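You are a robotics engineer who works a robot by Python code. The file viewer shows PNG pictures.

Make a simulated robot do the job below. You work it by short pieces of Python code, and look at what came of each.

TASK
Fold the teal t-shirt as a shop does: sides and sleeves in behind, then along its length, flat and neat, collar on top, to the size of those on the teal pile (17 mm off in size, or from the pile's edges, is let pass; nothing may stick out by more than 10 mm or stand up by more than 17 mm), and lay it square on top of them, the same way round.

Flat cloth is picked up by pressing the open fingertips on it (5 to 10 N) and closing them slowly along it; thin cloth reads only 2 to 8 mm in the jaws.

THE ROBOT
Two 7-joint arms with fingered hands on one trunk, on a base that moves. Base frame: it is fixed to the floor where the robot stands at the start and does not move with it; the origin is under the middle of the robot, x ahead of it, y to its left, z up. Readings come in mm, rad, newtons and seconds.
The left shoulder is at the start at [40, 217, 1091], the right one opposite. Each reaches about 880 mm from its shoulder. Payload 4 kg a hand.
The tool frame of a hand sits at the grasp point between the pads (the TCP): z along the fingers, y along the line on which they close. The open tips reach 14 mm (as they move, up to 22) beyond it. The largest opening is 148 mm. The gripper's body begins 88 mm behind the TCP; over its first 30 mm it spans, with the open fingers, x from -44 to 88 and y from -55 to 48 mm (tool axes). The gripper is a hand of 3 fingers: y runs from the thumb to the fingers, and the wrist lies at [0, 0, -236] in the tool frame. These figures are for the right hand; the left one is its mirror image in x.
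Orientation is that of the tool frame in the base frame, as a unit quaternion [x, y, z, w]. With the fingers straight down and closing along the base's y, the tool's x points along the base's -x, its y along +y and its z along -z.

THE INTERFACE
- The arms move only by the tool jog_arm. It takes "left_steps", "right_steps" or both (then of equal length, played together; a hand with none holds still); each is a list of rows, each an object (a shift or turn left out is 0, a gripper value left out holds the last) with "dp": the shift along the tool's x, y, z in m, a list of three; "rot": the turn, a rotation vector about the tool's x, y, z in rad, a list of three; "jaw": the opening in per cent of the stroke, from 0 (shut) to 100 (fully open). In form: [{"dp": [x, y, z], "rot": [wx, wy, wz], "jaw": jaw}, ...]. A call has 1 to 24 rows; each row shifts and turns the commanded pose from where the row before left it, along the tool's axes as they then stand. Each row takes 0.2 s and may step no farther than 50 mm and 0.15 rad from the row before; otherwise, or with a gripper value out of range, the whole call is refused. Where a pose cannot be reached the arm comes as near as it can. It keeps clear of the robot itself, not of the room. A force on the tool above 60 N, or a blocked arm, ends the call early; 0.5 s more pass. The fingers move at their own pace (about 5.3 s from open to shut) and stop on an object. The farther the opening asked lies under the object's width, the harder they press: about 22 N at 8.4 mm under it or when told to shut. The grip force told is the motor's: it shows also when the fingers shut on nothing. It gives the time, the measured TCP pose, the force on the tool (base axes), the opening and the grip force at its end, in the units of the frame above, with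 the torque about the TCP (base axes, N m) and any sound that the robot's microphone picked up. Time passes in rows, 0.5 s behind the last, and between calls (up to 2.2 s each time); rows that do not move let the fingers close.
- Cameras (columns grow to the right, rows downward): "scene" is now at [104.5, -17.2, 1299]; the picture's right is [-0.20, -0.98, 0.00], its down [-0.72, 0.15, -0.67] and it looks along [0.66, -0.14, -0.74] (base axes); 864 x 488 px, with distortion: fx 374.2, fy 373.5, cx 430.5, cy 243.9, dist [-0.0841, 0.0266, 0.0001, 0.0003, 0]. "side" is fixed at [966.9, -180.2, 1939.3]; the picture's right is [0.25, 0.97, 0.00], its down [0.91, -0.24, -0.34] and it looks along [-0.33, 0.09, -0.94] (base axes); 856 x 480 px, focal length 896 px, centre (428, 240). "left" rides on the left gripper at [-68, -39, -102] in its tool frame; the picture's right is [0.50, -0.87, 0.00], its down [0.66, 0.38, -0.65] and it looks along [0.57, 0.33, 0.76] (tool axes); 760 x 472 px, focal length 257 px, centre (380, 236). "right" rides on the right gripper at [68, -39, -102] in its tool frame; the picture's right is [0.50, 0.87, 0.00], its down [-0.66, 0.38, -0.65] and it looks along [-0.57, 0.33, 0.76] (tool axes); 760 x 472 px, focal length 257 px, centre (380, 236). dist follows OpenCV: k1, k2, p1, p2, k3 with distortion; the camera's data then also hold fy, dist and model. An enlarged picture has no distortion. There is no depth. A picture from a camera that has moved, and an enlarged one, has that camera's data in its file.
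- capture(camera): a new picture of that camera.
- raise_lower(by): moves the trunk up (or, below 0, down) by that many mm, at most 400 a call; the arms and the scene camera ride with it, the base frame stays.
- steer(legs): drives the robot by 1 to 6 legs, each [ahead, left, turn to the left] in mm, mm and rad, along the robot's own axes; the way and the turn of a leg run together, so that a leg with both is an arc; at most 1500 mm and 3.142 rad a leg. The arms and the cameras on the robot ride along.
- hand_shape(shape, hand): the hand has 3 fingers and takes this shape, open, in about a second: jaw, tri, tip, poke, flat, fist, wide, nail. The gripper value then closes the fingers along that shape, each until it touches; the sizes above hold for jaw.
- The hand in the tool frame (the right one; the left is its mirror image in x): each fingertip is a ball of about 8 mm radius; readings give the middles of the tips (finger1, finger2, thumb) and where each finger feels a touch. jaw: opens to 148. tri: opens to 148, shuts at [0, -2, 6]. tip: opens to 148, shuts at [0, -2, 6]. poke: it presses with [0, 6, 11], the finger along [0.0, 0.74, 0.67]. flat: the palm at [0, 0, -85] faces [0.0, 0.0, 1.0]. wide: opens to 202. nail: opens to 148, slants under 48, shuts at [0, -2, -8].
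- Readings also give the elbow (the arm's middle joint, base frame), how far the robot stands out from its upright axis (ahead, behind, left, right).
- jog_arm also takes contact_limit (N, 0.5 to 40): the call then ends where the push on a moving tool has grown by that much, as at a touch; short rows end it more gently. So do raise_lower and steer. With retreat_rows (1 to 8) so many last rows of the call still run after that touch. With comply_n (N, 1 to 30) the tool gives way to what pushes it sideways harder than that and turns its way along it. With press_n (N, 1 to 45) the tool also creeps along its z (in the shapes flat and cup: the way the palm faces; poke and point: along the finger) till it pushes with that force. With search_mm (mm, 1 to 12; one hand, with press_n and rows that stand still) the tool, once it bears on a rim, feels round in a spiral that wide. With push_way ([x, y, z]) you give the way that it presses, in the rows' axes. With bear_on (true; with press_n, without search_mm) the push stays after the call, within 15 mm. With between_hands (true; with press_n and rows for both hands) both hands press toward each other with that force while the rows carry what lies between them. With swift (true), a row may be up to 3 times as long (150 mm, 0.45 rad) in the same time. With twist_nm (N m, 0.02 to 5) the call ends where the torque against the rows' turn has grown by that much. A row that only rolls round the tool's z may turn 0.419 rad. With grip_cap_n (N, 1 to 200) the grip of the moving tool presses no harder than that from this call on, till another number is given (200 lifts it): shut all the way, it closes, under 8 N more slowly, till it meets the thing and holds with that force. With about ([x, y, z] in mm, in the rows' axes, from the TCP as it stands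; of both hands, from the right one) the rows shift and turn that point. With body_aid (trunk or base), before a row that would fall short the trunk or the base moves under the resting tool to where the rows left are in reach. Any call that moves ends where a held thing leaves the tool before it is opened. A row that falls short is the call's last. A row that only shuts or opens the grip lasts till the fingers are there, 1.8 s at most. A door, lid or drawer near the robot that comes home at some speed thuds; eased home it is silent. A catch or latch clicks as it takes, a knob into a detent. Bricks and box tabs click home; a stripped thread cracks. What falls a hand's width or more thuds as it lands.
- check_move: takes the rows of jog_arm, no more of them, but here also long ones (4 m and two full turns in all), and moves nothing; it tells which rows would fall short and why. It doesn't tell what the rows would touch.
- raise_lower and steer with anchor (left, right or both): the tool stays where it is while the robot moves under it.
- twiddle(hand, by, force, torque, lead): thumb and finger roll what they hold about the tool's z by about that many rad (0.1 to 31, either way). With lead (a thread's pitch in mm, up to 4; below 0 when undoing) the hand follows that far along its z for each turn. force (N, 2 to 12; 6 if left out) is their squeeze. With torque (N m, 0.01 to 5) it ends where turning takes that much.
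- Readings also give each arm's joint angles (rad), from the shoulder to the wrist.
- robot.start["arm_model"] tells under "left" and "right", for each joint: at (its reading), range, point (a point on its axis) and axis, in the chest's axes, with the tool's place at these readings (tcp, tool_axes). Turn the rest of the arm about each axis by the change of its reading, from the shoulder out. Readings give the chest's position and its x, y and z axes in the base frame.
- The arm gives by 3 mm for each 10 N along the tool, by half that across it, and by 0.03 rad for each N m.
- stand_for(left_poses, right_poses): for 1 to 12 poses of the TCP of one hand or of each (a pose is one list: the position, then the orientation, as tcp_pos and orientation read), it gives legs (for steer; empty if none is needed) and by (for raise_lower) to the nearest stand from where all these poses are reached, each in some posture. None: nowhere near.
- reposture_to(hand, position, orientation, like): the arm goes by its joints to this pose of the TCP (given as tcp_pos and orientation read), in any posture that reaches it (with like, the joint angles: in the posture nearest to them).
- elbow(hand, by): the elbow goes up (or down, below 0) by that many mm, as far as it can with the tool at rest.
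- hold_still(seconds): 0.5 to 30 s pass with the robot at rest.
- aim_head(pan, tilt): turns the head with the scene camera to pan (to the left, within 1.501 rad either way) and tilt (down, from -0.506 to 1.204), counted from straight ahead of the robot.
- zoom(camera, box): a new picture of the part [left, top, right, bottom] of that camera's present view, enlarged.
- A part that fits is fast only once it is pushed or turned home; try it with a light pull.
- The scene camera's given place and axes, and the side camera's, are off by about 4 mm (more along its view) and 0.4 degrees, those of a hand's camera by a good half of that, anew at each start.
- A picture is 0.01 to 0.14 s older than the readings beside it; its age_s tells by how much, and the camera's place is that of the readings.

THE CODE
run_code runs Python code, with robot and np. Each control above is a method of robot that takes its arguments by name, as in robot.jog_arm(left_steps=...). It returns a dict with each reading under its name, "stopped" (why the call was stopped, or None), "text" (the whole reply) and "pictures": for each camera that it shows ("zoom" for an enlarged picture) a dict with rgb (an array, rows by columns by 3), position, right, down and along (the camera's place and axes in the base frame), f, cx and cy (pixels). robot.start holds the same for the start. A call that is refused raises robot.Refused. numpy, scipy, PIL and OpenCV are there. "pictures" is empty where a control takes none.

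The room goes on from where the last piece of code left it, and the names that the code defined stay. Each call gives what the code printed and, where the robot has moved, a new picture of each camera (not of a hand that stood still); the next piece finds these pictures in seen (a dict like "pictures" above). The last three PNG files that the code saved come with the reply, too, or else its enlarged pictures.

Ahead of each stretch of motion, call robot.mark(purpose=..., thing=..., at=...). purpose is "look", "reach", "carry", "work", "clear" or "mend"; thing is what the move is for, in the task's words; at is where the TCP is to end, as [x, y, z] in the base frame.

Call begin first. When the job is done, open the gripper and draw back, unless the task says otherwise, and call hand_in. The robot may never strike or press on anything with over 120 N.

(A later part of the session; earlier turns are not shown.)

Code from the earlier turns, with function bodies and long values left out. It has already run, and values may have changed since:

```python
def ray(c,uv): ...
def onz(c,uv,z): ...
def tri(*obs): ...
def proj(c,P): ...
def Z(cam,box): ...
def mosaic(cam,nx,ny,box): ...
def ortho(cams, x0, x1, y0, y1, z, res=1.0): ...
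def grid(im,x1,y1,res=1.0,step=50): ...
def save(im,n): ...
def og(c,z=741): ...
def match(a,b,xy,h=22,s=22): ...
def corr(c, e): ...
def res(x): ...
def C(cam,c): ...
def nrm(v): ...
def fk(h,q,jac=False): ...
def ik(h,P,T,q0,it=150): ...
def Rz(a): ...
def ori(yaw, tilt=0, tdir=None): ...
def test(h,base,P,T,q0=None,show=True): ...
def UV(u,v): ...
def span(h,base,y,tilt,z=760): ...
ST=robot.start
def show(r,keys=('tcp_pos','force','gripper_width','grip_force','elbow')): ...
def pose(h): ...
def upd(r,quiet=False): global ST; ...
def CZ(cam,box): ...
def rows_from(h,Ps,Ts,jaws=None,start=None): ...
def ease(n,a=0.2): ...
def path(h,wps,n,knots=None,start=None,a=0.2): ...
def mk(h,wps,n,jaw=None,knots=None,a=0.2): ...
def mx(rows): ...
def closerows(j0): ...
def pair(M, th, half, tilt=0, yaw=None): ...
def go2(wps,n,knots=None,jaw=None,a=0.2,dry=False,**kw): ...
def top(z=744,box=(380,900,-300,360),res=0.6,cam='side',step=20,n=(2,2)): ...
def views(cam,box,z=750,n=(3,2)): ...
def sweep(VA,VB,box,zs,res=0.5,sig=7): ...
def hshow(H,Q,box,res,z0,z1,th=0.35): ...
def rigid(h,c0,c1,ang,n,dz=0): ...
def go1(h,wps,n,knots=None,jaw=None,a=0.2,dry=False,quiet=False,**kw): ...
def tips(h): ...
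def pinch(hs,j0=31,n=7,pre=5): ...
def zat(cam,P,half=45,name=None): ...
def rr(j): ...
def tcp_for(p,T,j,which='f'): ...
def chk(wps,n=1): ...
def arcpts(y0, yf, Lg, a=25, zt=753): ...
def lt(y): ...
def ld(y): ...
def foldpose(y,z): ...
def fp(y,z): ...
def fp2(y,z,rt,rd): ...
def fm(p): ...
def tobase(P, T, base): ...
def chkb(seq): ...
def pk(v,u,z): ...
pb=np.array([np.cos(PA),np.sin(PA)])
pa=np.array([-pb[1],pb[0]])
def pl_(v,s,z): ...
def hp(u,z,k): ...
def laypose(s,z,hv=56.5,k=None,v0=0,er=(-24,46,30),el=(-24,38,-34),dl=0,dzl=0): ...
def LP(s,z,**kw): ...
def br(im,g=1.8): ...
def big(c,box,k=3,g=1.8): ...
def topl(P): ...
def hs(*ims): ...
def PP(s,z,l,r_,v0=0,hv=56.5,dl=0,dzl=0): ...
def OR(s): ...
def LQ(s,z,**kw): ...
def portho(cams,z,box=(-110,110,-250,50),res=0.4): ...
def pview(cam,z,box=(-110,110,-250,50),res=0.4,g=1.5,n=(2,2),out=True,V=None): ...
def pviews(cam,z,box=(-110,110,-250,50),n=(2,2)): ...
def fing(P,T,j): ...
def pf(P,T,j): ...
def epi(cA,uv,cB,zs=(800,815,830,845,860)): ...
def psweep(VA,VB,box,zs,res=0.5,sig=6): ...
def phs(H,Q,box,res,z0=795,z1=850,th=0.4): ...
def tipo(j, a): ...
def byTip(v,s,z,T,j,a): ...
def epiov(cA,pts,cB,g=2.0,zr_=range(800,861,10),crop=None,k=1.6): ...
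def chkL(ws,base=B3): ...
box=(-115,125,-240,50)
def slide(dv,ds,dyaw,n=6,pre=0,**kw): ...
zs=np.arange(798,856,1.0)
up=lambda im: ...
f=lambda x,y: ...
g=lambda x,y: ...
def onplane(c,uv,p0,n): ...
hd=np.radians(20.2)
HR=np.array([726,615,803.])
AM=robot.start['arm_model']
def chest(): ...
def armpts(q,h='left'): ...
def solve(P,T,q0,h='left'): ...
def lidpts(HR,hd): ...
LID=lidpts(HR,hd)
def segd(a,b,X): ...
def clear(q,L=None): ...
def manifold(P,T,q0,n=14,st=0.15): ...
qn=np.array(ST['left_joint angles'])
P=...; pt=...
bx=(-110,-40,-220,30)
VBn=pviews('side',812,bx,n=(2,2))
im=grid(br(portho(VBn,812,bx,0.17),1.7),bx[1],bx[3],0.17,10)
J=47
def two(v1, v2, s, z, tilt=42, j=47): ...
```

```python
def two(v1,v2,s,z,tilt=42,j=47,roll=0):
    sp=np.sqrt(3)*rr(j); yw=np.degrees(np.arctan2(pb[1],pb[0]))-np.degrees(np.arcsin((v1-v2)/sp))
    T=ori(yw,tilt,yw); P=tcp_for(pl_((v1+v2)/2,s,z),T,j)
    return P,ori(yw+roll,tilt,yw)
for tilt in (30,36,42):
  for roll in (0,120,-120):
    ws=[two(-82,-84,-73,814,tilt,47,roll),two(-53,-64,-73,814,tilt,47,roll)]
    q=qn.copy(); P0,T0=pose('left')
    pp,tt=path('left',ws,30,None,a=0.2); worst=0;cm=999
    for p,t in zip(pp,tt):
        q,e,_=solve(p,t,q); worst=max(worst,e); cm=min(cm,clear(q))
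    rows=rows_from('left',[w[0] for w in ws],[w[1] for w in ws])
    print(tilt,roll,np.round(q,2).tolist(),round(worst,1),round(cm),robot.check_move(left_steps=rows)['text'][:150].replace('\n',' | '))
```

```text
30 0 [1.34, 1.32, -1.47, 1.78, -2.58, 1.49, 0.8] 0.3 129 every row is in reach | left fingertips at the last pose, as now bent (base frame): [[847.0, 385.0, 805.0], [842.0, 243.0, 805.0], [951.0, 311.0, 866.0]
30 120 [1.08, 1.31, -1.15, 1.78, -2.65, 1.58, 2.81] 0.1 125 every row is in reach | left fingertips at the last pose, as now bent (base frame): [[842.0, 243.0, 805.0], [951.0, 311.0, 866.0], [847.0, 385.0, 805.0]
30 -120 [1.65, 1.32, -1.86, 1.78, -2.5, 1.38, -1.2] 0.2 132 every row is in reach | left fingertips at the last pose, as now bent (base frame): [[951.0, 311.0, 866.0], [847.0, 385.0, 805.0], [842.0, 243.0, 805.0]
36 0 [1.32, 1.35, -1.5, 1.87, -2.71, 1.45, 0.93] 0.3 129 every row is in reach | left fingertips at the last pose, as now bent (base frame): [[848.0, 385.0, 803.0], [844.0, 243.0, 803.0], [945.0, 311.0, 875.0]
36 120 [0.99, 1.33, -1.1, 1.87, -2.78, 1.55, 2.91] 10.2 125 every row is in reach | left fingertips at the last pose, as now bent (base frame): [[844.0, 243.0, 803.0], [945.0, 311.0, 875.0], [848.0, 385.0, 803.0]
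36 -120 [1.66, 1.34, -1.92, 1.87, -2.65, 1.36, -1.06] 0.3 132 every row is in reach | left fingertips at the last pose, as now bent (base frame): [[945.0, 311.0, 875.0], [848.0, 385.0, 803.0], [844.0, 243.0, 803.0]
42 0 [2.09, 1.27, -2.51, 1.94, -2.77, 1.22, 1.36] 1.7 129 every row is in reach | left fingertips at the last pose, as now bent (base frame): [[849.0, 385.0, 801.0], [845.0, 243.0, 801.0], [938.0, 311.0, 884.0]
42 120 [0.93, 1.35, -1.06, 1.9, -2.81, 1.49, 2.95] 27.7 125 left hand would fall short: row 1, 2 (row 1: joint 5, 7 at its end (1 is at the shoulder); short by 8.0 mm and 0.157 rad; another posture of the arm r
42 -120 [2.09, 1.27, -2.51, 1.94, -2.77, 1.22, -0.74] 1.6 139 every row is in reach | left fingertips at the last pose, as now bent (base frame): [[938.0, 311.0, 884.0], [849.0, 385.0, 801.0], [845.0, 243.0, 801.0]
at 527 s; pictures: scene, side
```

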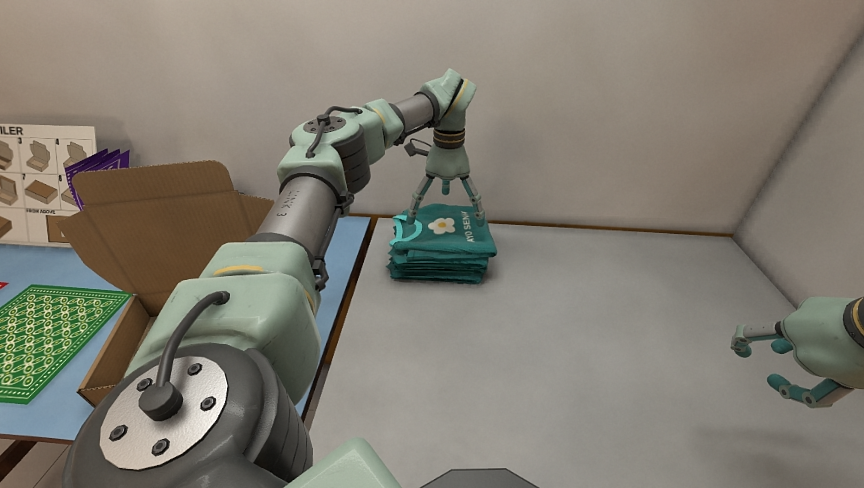

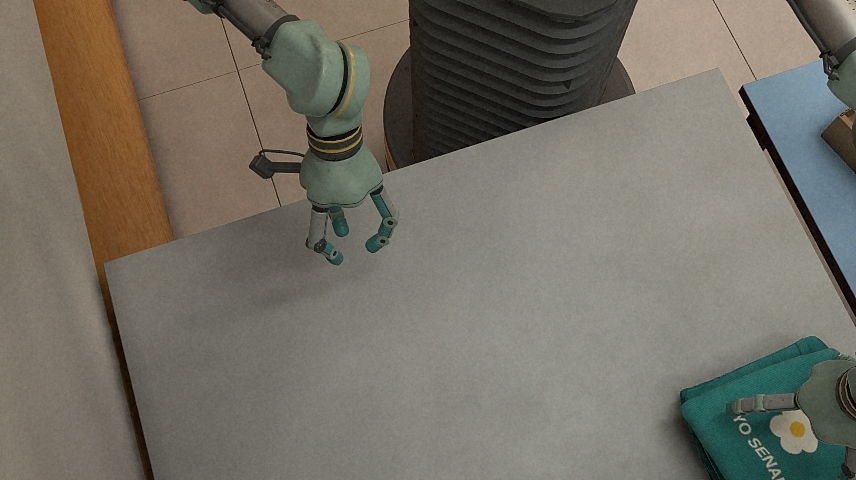

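```python
W0=two(-86,-88,-73,846,36); W1=two(-83,-84,-73,815,36); W2=two(-54,-64,-73,814,36)
robot.mark(purpose='reach',thing='teal t-shirt',at=W1[0].tolist())
r=go1('left',[W0,W1],18,knots=None,jaw=list(np.linspace(96,47,13))+[47]*5,quiet=True)
print([topl(t) for t in tips('left')],r['left_force'] if 'left_force' in r else [ (k,r[k]) for k in r if 'force' in k])
robot.mark(purpose='work',thing='teal t-shirt',at=W2[0].tolist())
r=go1('left',[W2],8)
print([topl(t) for t in tips('left')])
VBn=pviews('side',812,bx,n=(2,2))
im=grid(br(portho(VBn,812,bx,0.17),1.7),bx[1],bx[3],0.17,10); save(im,'n.png')
z2=robot.zoom(camera='scene',box=[375,190,510,295])['pictures']['zoom']['rgb'];save(br(z2,1.6),'z2.png')
```

```text
[array([-83.3, -36.7, 815.8]), array([ -84.4, -110.5,  815.9]), array([-32.3, -73.8, 853.1])] [-1.0, -1.0, 2.0]
t 534.1 stopped None
  left tcp_pos=[874.2, 314.3, 832.5] force=[-3.2, -0.9, 3.6] gripper_width=68.8 grip_force=0.1 elbow=[611.0, 563.1, 1069.0] q [1.32, 1.35, -1.5, 1.88, -2.73, 1.48, 0.94]
  right tcp_pos=[583.1, -177.6, 915.2] force=[-0.1, -1.3, -1.4] gripper_width=36.3 grip_force=0.1 elbow=[228.0, -278.0, 1134.0] q [1.69, 0.38, -1.63, 1.63, -2.18, 1.45, 1.04]
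  base [136.4, 219.5, -0.697] chest [141.0, 217.9, 1092.6] out [650.0, 280.0, 630.0, 390.0]
[array([-54.6, -35.4, 815.7]), array([ -63.7, -108.6,  815.2]), array([ -8.2, -78. , 852.8])]
at 534 s; pictures: scene, left, side, n.png, z2.png
```

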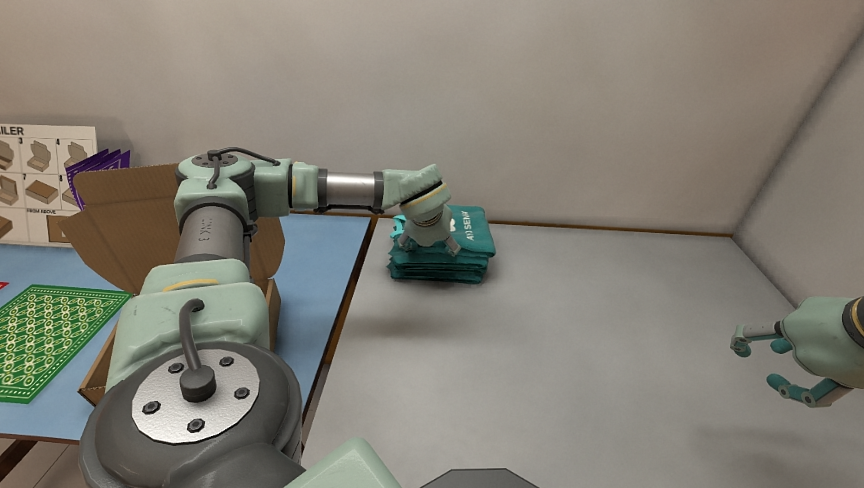

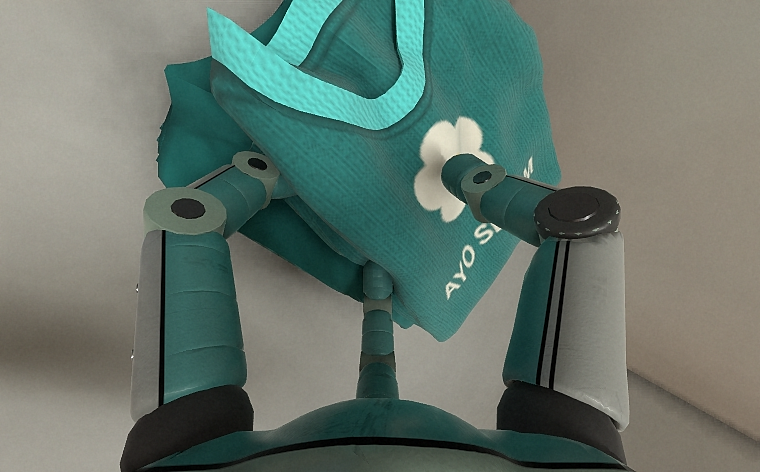

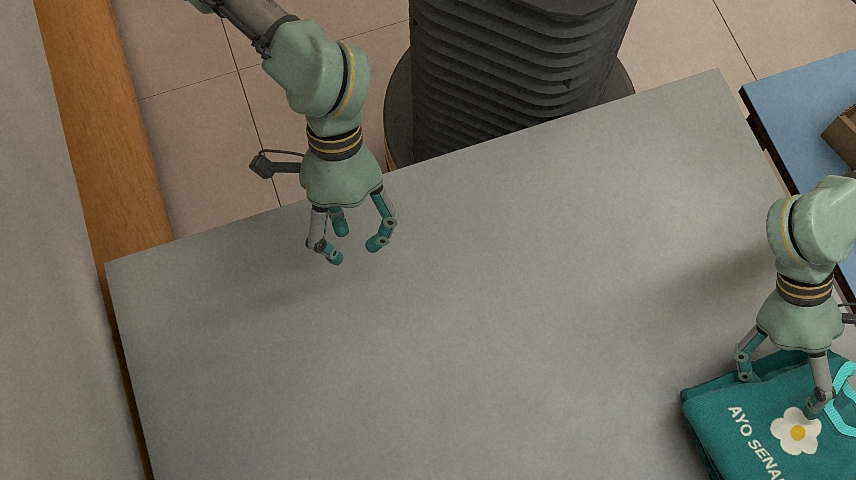

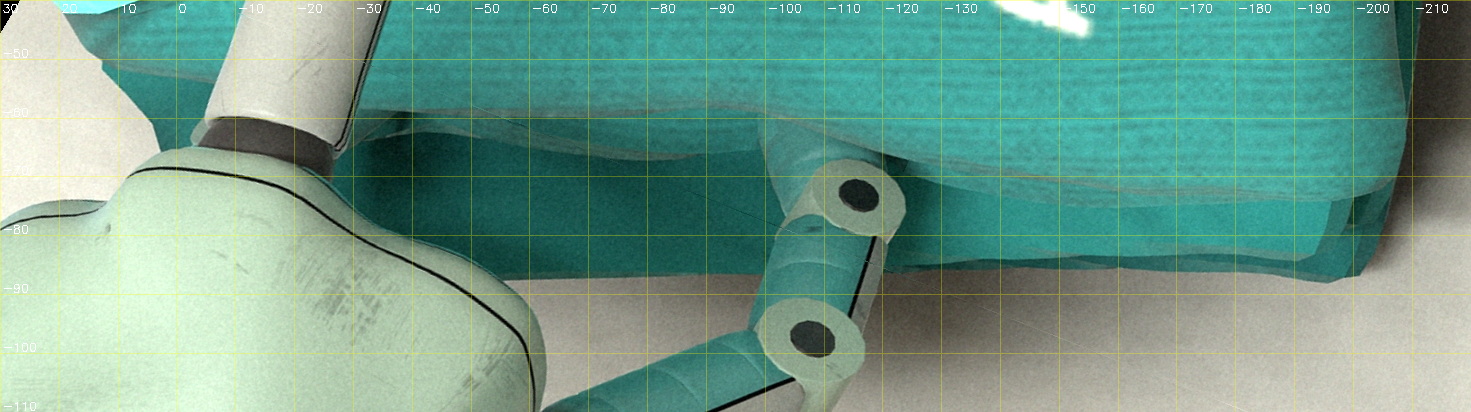

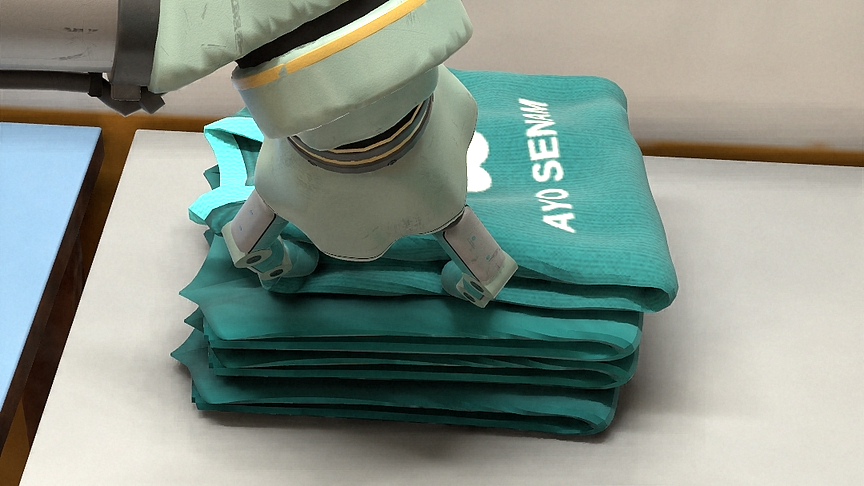

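```python
W3=two(-56,-66,-73,827,36); W4=two(-80,-84,-73,842,36); W5=two(-112,-112,-95,862,32)
robot.mark(purpose='clear',thing='teal t-shirt',at=W5[0].tolist())
r=go1('left',[W3,W4,W5],10)
VBn=pviews('side',812,bx,n=(2,2))
im=grid(br(portho(VBn,812,bx,0.17),1.7),bx[1],bx[3],0.17,10); save(im,'n.png')
VA=pviews('scene',825,box); VB=pviews('side',825,box); VL=pviews('left',825,box)
save(np.hstack([pview('side',820,box=box,V=VB),pview('left',825,box=box,V=VL)]),'l.png')
H1,Q1=psweep(VA,VB,box,zs,res=0.4,sig=8); H2,Q2=psweep(VB,VL,box,zs,res=0.4,sig=8)
save(np.hstack([phs(H1,Q1,box,0.4),phs(H2,Q2,box,0.4)]),'h.png')
```

```text
t 536.7 stopped None
  left tcp_pos=[826.7, 287.5, 876.9] force=[-0.8, -0.8, 0.3] gripper_width=69.4 grip_force=0.0 elbow=[623.0, 545.0, 1086.0] q [1.53, 1.3, -1.56, 2.02, -2.74, 1.84, 0.97]
  right tcp_pos=[583.4, -177.7, 915.0] force=[0.1, -1.2, -1.1] gripper_width=36.3 grip_force=0.1 elbow=[227.0, -278.0, 1133.0] q [1.7, 0.38, -1.63, 1.63, -2.17, 1.45, 1.04]
  base [136.4, 219.5, -0.697] chest [141.9, 217.7, 1089.7] out [650.0, 280.0, 630.0, 390.0]
at 537 s; pictures: scene, left, side, n.png, l.png, h.png
```

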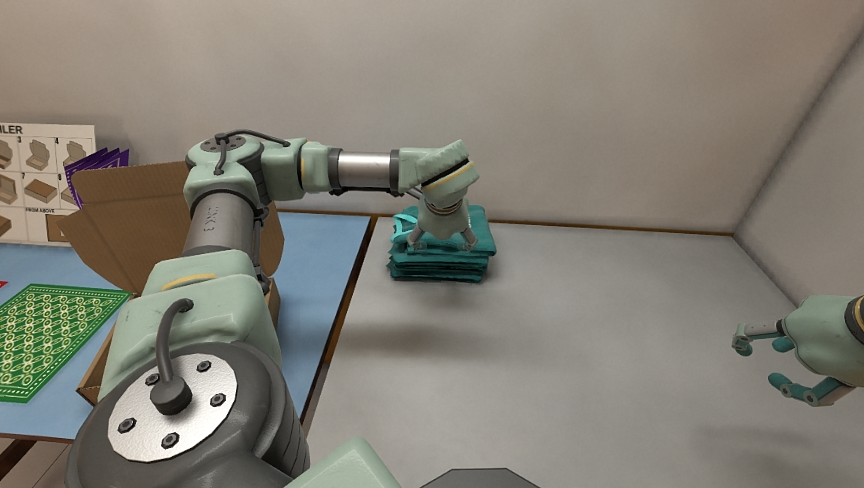

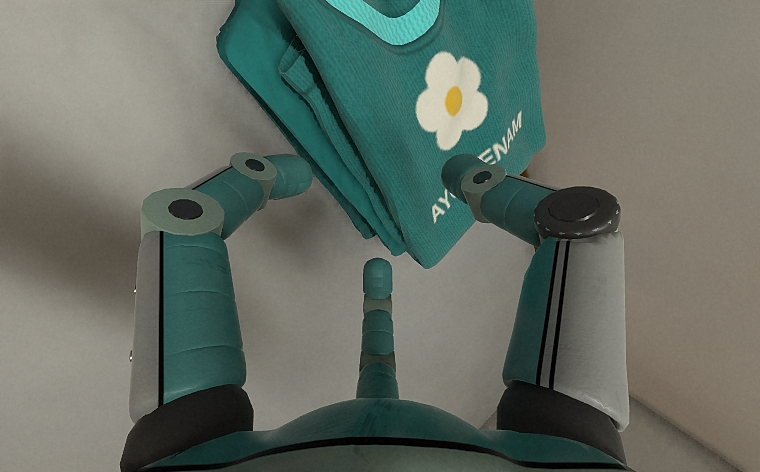

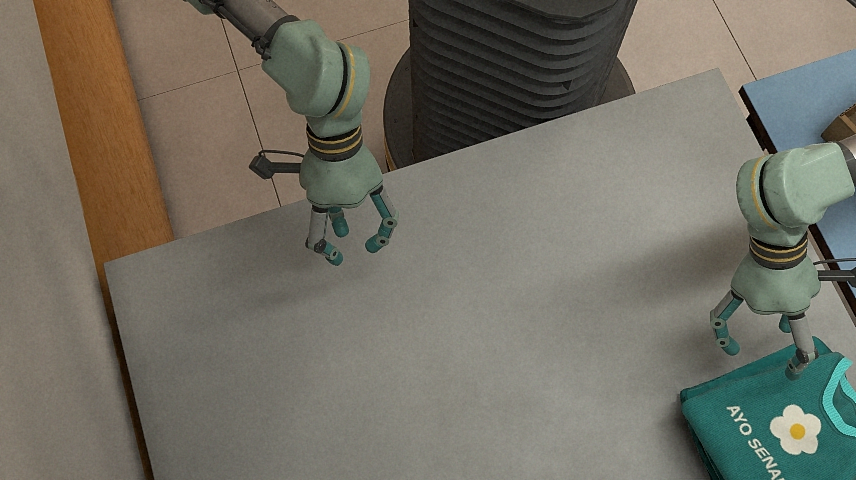

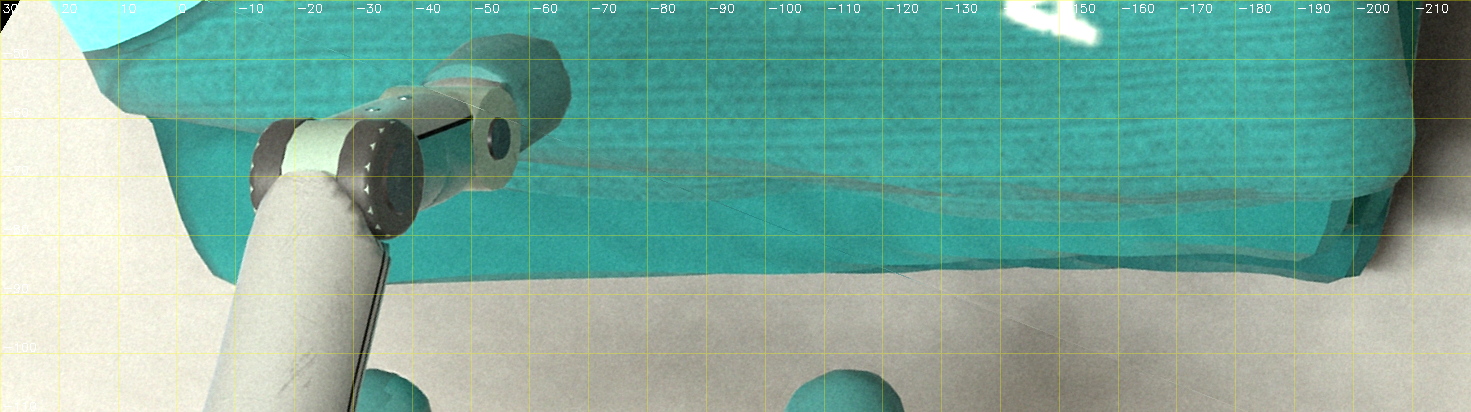

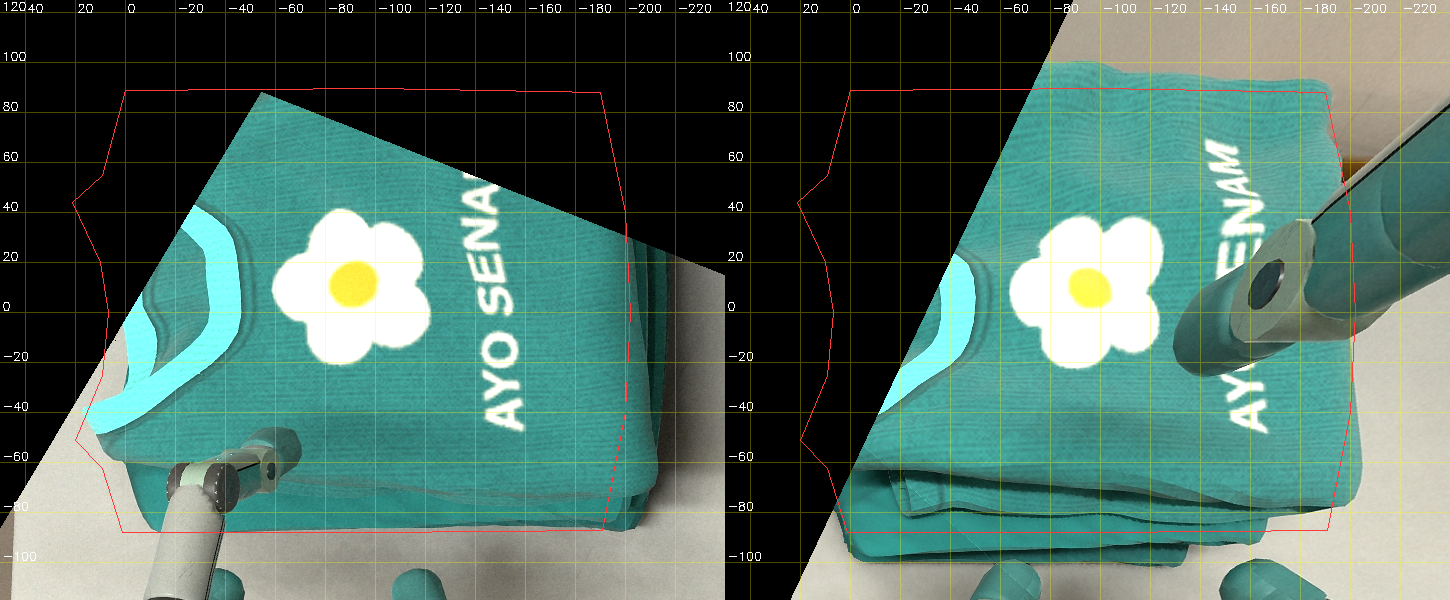

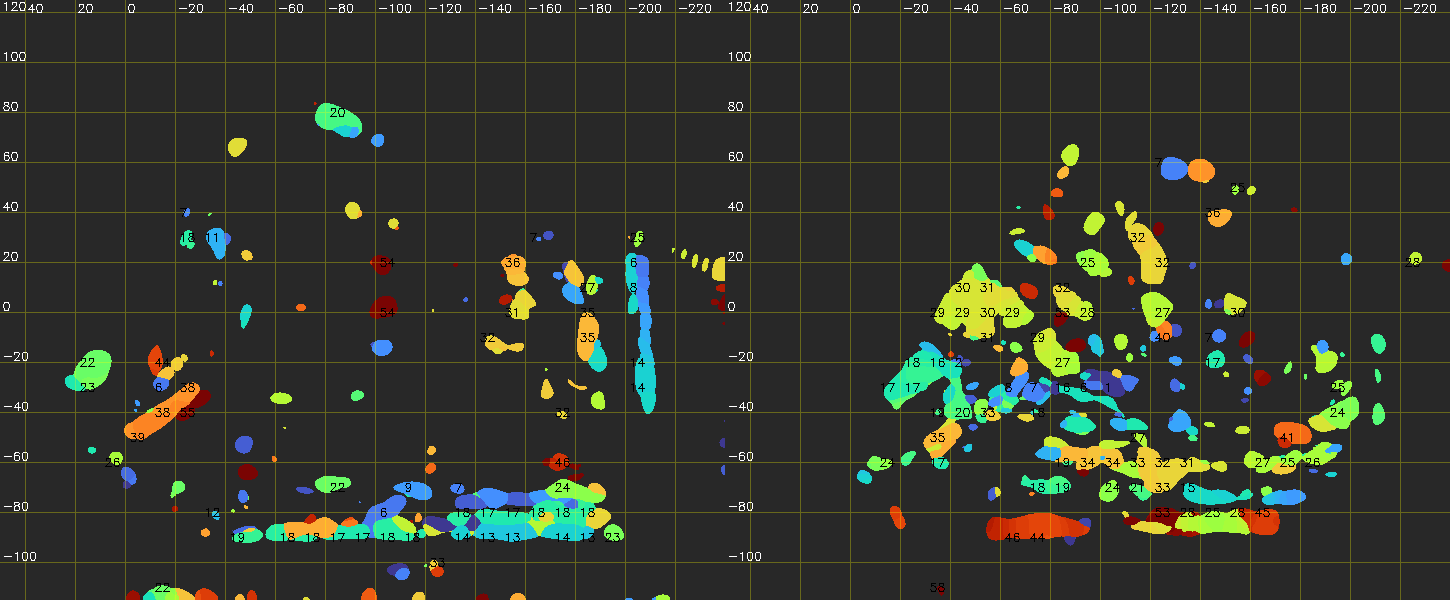

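```python
z1=robot.zoom(camera='left',box=[230,0,430,160])['pictures']['zoom']['rgb']; save(br(z1,1.6),'z1.png')
z3=robot.zoom(camera='left',box=[290,120,490,280])['pictures']['zoom']['rgb']; save(br(z3,1.6),'z3.png')
z2=robot.zoom(camera='scene',box=[375,190,510,295])['pictures']['zoom']['rgb'];save(br(z2,1.6),'z2.png')
```

```text
at 537 s; pictures: z1.png, z3.png, z2.png
```

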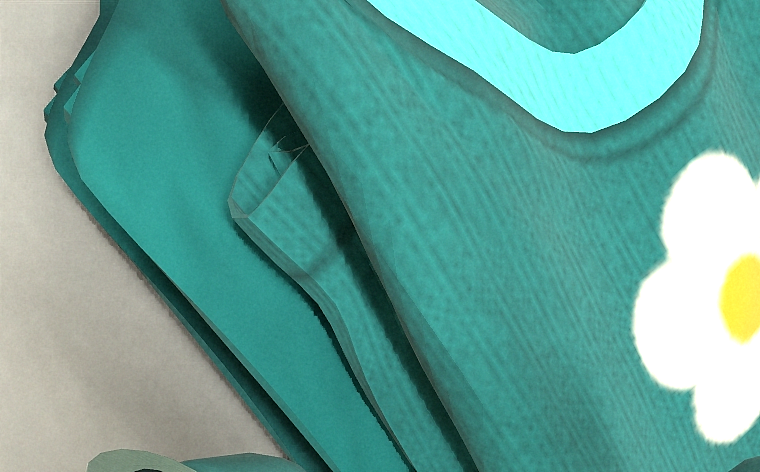

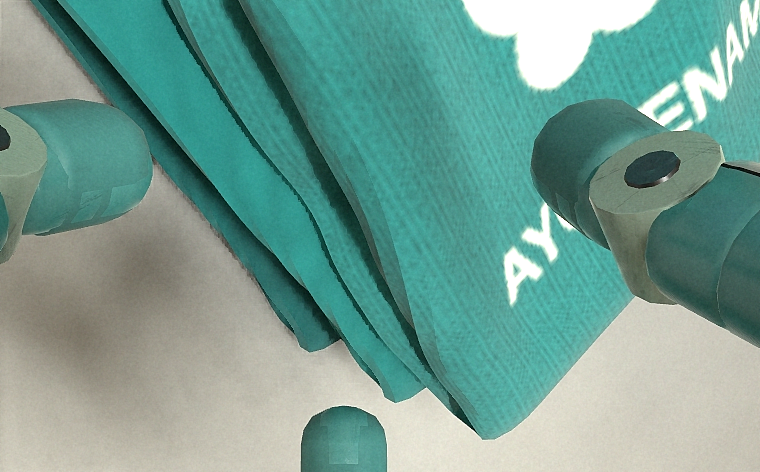

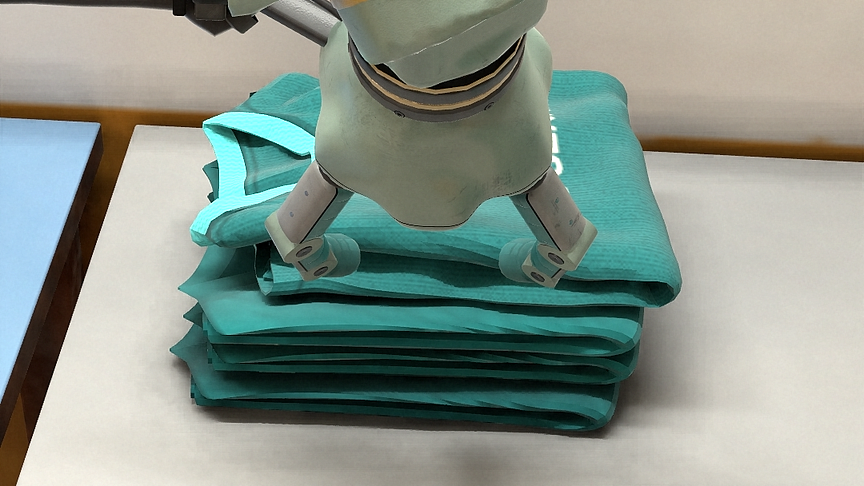

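```python
YW=np.degrees(np.arctan2(pb[1],pb[0])); TAU=28; Tp=ori(YW,TAU,YW); VT=-53; SP=-92
def ep(j,z=807.5,dv=0): return tcp_for(pl_(VT+dv-1.5*rr(j)*np.cos(np.radians(TAU)),SP,z),Tp,j)
robot.mark(purpose='reach',thing='teal t-shirt',at=ep(5).tolist())
r=go1('left',[(ep(28,835,-5),Tp),(ep(28),Tp)],9,jaw=[43,39,35,31,28,28,28,28,28],quiet=True)
print([topl(t) for t in tips('left')],r['left_force'])
js=[25,22,19,16,13,10,7,0,0,0]
rows=rows_from('left',[ep(max(j,5)) for j in js],[Tp]*len(js),js)
r=upd(robot.jog_arm(left_steps=rows))
print([topl(t) for t in tips('left')])
z1=robot.zoom(camera='left',box=[280,110,480,280])['pictures']['zoom']['rgb']; save(br(z1,1.6),'z1.png')
z2=robot.zoom(camera='scene',box=[375,190,510,295])['pictures']['zoom']['rgb'];save(br(z2,1.6),'z2.png')
save(pview('side',820,box=box),'l.png')
```

```text
[array([-91. , -69.1, 810.7]), array([ -91.3, -118.6,  809.1]), array([-52.8, -93.5, 828.9])] [-1.7, 0.2, 6.1]
t 541.3 stopped None
  left tcp_pos=[854.9, 293.7, 816.0] force=[-4.2, -0.5, 6.0] gripper_width=16.4 grip_force=21.3 elbow=[628.0, 534.0, 1066.0] q [1.39, 1.26, -1.55, 1.83, -2.65, 1.63, 0.98]
  right tcp_pos=[582.9, -177.6, 915.3] force=[0.2, -0.3, -0.7] gripper_width=36.3 grip_force=0.1 elbow=[228.0, -278.0, 1133.0] q [1.7, 0.38, -1.63, 1.63, -2.17, 1.45, 1.04]
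  base [136.3, 219.5, -0.697] chest [140.7, 217.7, 1089.7] out [650.0, 280.0, 620.0, 390.0]
[array([-70.2, -86.5, 813.1]), array([-70. , -97. , 812.8]), array([-54.6, -91.1, 818.2])]
at 542 s; pictures: scene, left, side, z1.png, z2.png, l.png
```

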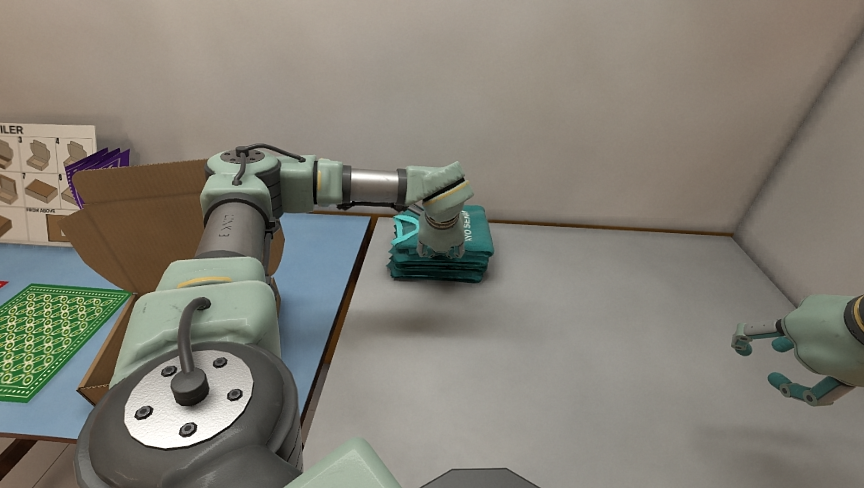

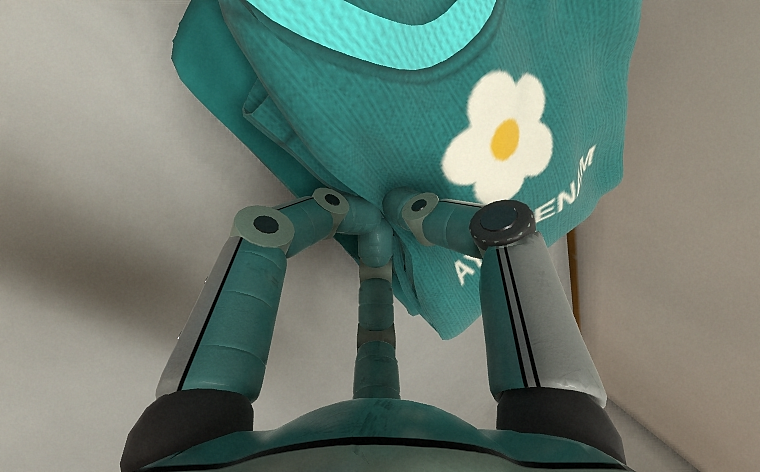

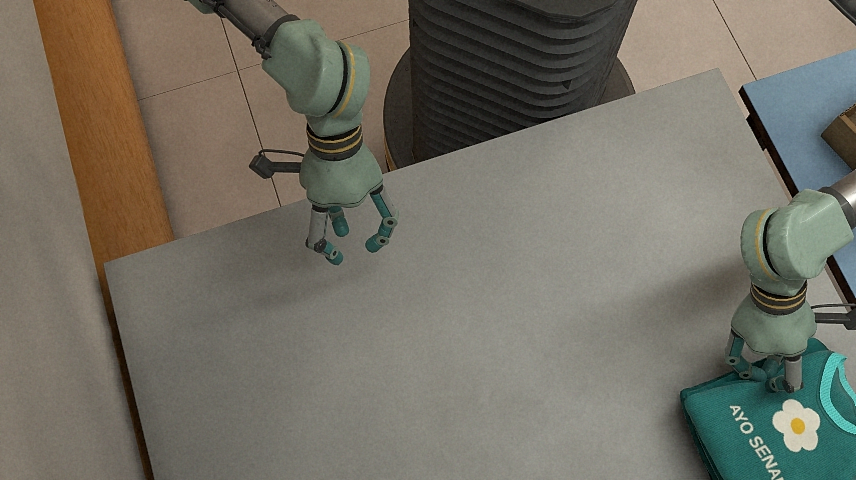

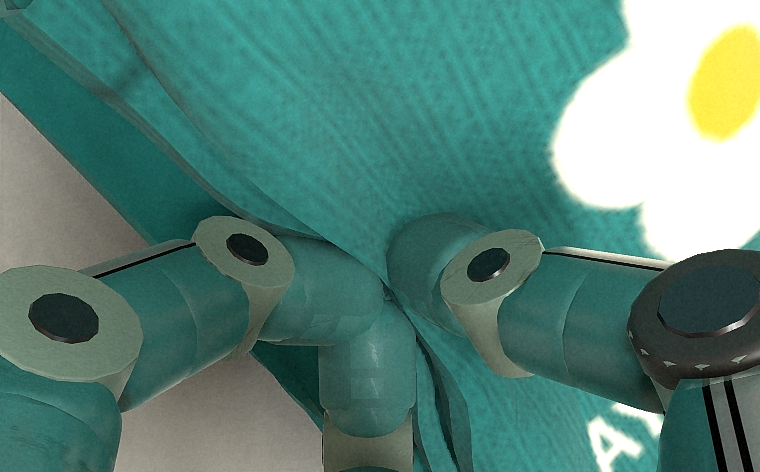

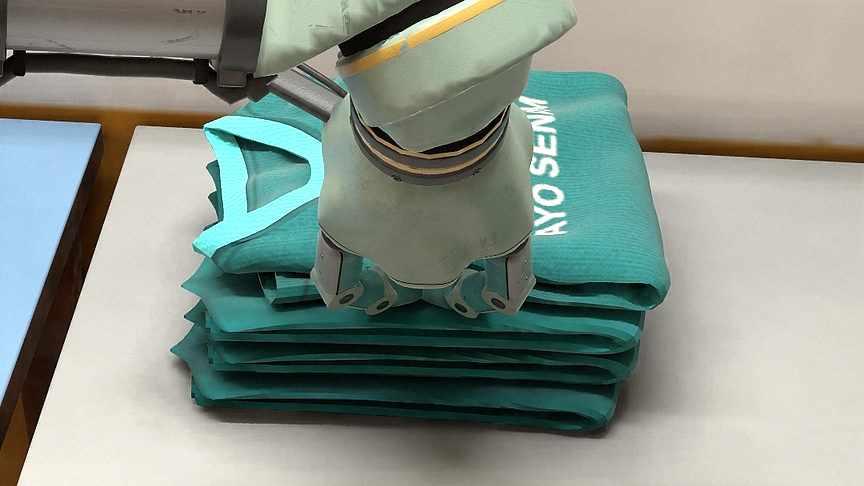

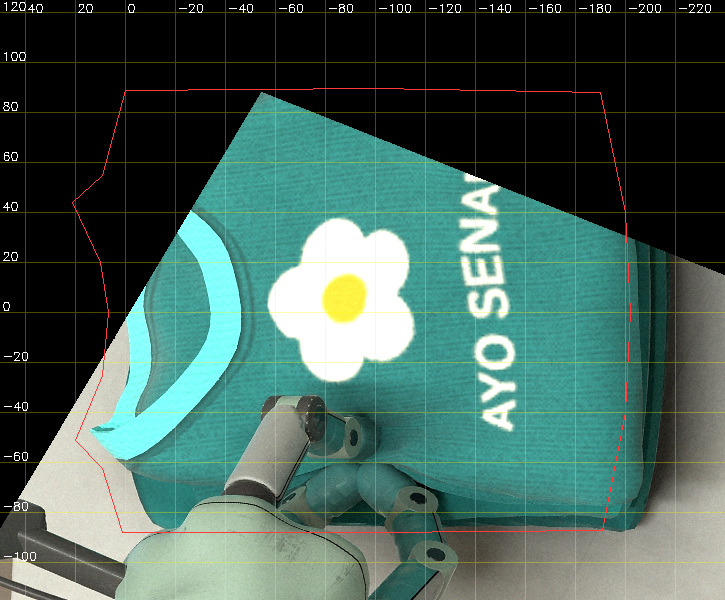

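```python
P0,T0=pose('left'); PB=np.array([*pb,0.]); PA=np.array([*pa,0.])
before=robot.zoom(camera='scene',box=[375,190,510,295])['pictures']['zoom']['rgb']
robot.mark(purpose='work',thing='teal t-shirt',at=(P0-15*PB+[0,0,6]).tolist())
Ps=[P0-d*PB+[0,0,z] for d,z in ((0.5,3),(2,5),(5,6),(8,6),(11,6),(13.5,6),(15,6))]
r=upd(robot.jog_arm(left_steps=rows_from('left',Ps,[T0]*7)))
print([topl(t) for t in tips('left')])
z2=robot.zoom(camera='scene',box=[375,190,510,295])['pictures']['zoom']['rgb'];save(np.vstack([br(before,1.6),br(z2,1.6)]),'z2.png')
save(np.hstack([pview('side',820,box=box),pview('left',825,box=box)]),'l.png')
```

```text
t 543.7 stopped None
  left tcp_pos=[842.4, 292.3, 819.6] force=[0.7, -0.3, 0.9] gripper_width=16.1 grip_force=22.2 elbow=[626.0, 538.0, 1067.0] q [1.4, 1.28, -1.55, 1.88, -2.67, 1.67, 1.0]
  right tcp_pos=[583.4, -177.7, 915.2] force=[-0.1, -0.5, -0.9] gripper_width=36.3 grip_force=0.1 elbow=[227.0, -278.0, 1133.0] q [1.7, 0.38, -1.63, 1.63, -2.17, 1.45, 1.04]
  base [136.4, 219.5, -0.697] chest [142.0, 217.8, 1089.7] out [650.0, 280.0, 630.0, 390.0]
[array([-82.7, -86.4, 816.7]), array([-82.6, -96.9, 816.4]), array([-67.2, -91. , 821.8])]
at 544 s; pictures: scene, left, side, z2.png, l.png
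```

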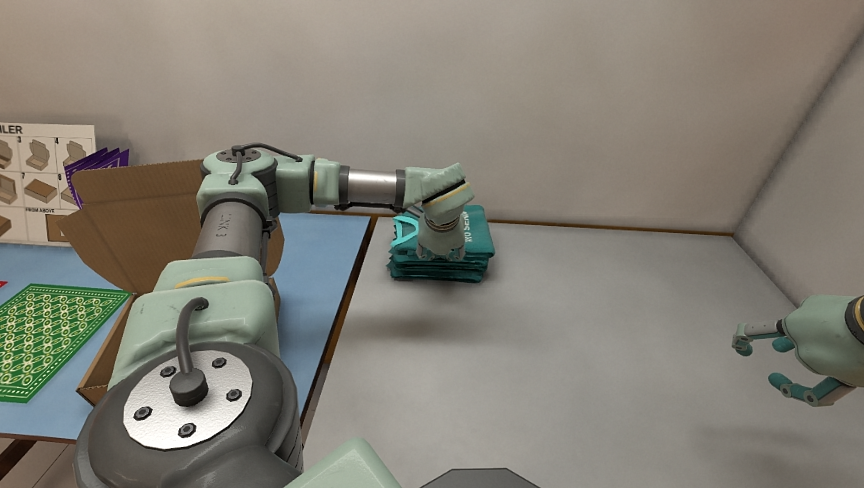

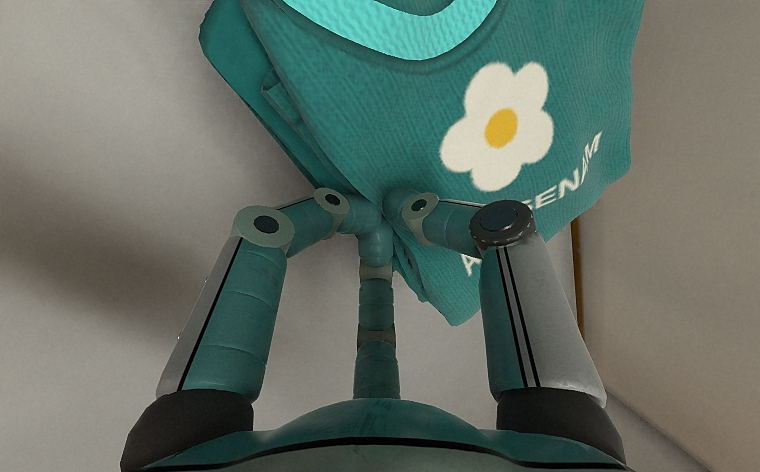

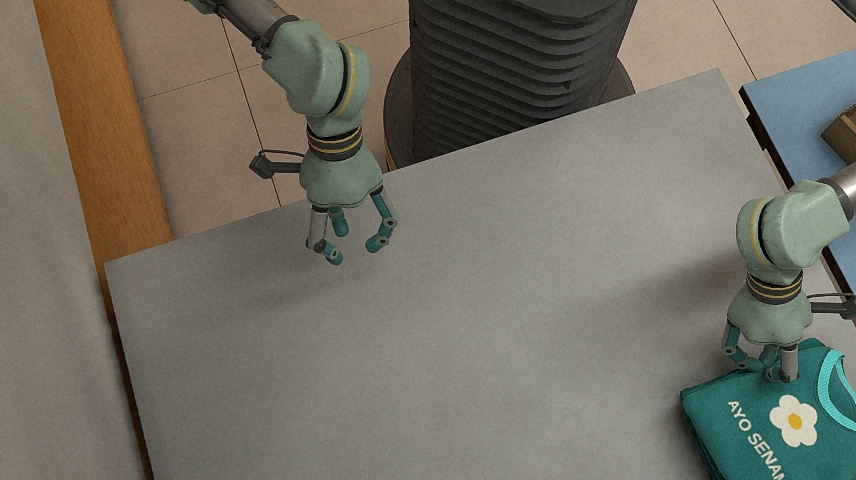

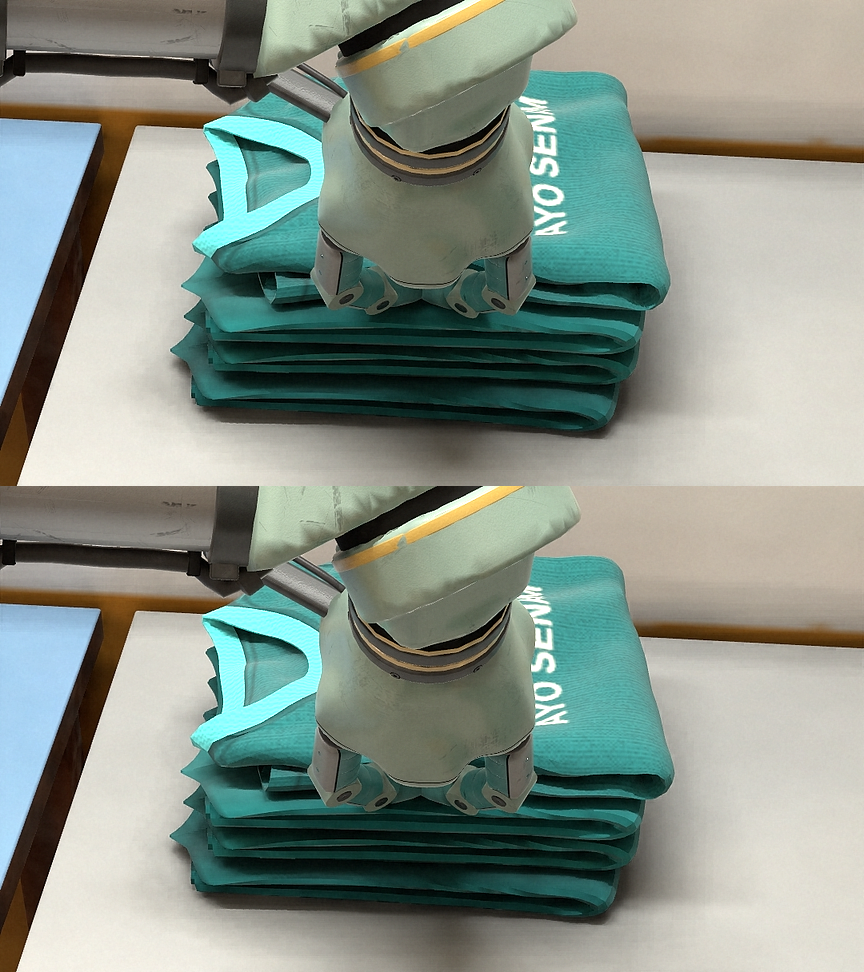

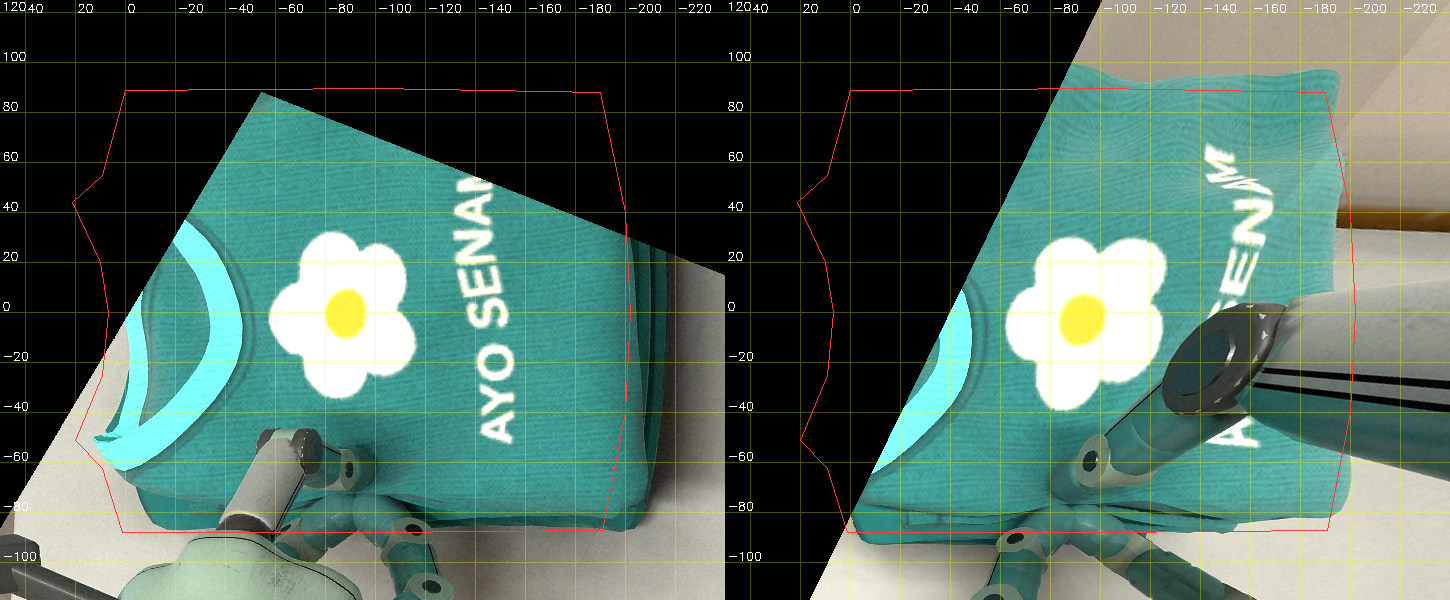

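```python
P1,T1=pose('left')
robot.mark(purpose='work',thing='teal t-shirt',at=(P1-13*PB).tolist())
Ps=[P1-d*PB for d in (1.5,4,7,10,12,13)]
cb=CZ('scene',[385,195,505,265])
r=upd(robot.jog_arm(left_steps=rows_from('left',Ps,[T0]*6)))
print([topl(t) for t in tips('left')])
ca=CZ('scene',[385,195,505,265])
save(np.vstack([br(cb['rgb'],1.6),br(ca['rgb'],1.6)]),'z2.png')
save(np.hstack([pview('side',820,box=box),pview('left',825,box=box)]),'l.png')
```

```text
t 545.4 stopped None
  left tcp_pos=[828.7, 291.3, 819.8] force=[0.7, -0.7, 0.7] gripper_width=16.1 grip_force=21.9 elbow=[624.0, 541.0, 1068.0] q [1.39, 1.28, -1.55, 1.94, -2.69, 1.7, 1.03]
  right tcp_pos=[583.4, -177.6, 915.1] force=[0.2, -0.4, -1.0] gripper_width=36.3 grip_force=0.1 elbow=[227.0, -278.0, 1133.0] q [1.7, 0.38, -1.63, 1.63, -2.17, 1.45, 1.04]
  base [136.4, 219.5, -0.697] chest [141.9, 217.8, 1089.7] out [650.0, 280.0, 630.0, 390.0]
[array([-96.5, -85.7, 816.9]), array([-96.3, -96.2, 816.6]), array([-80.9, -90.3, 822. ])]
at 545 s; pictures: scene, left, side, z2.png, l.png
```

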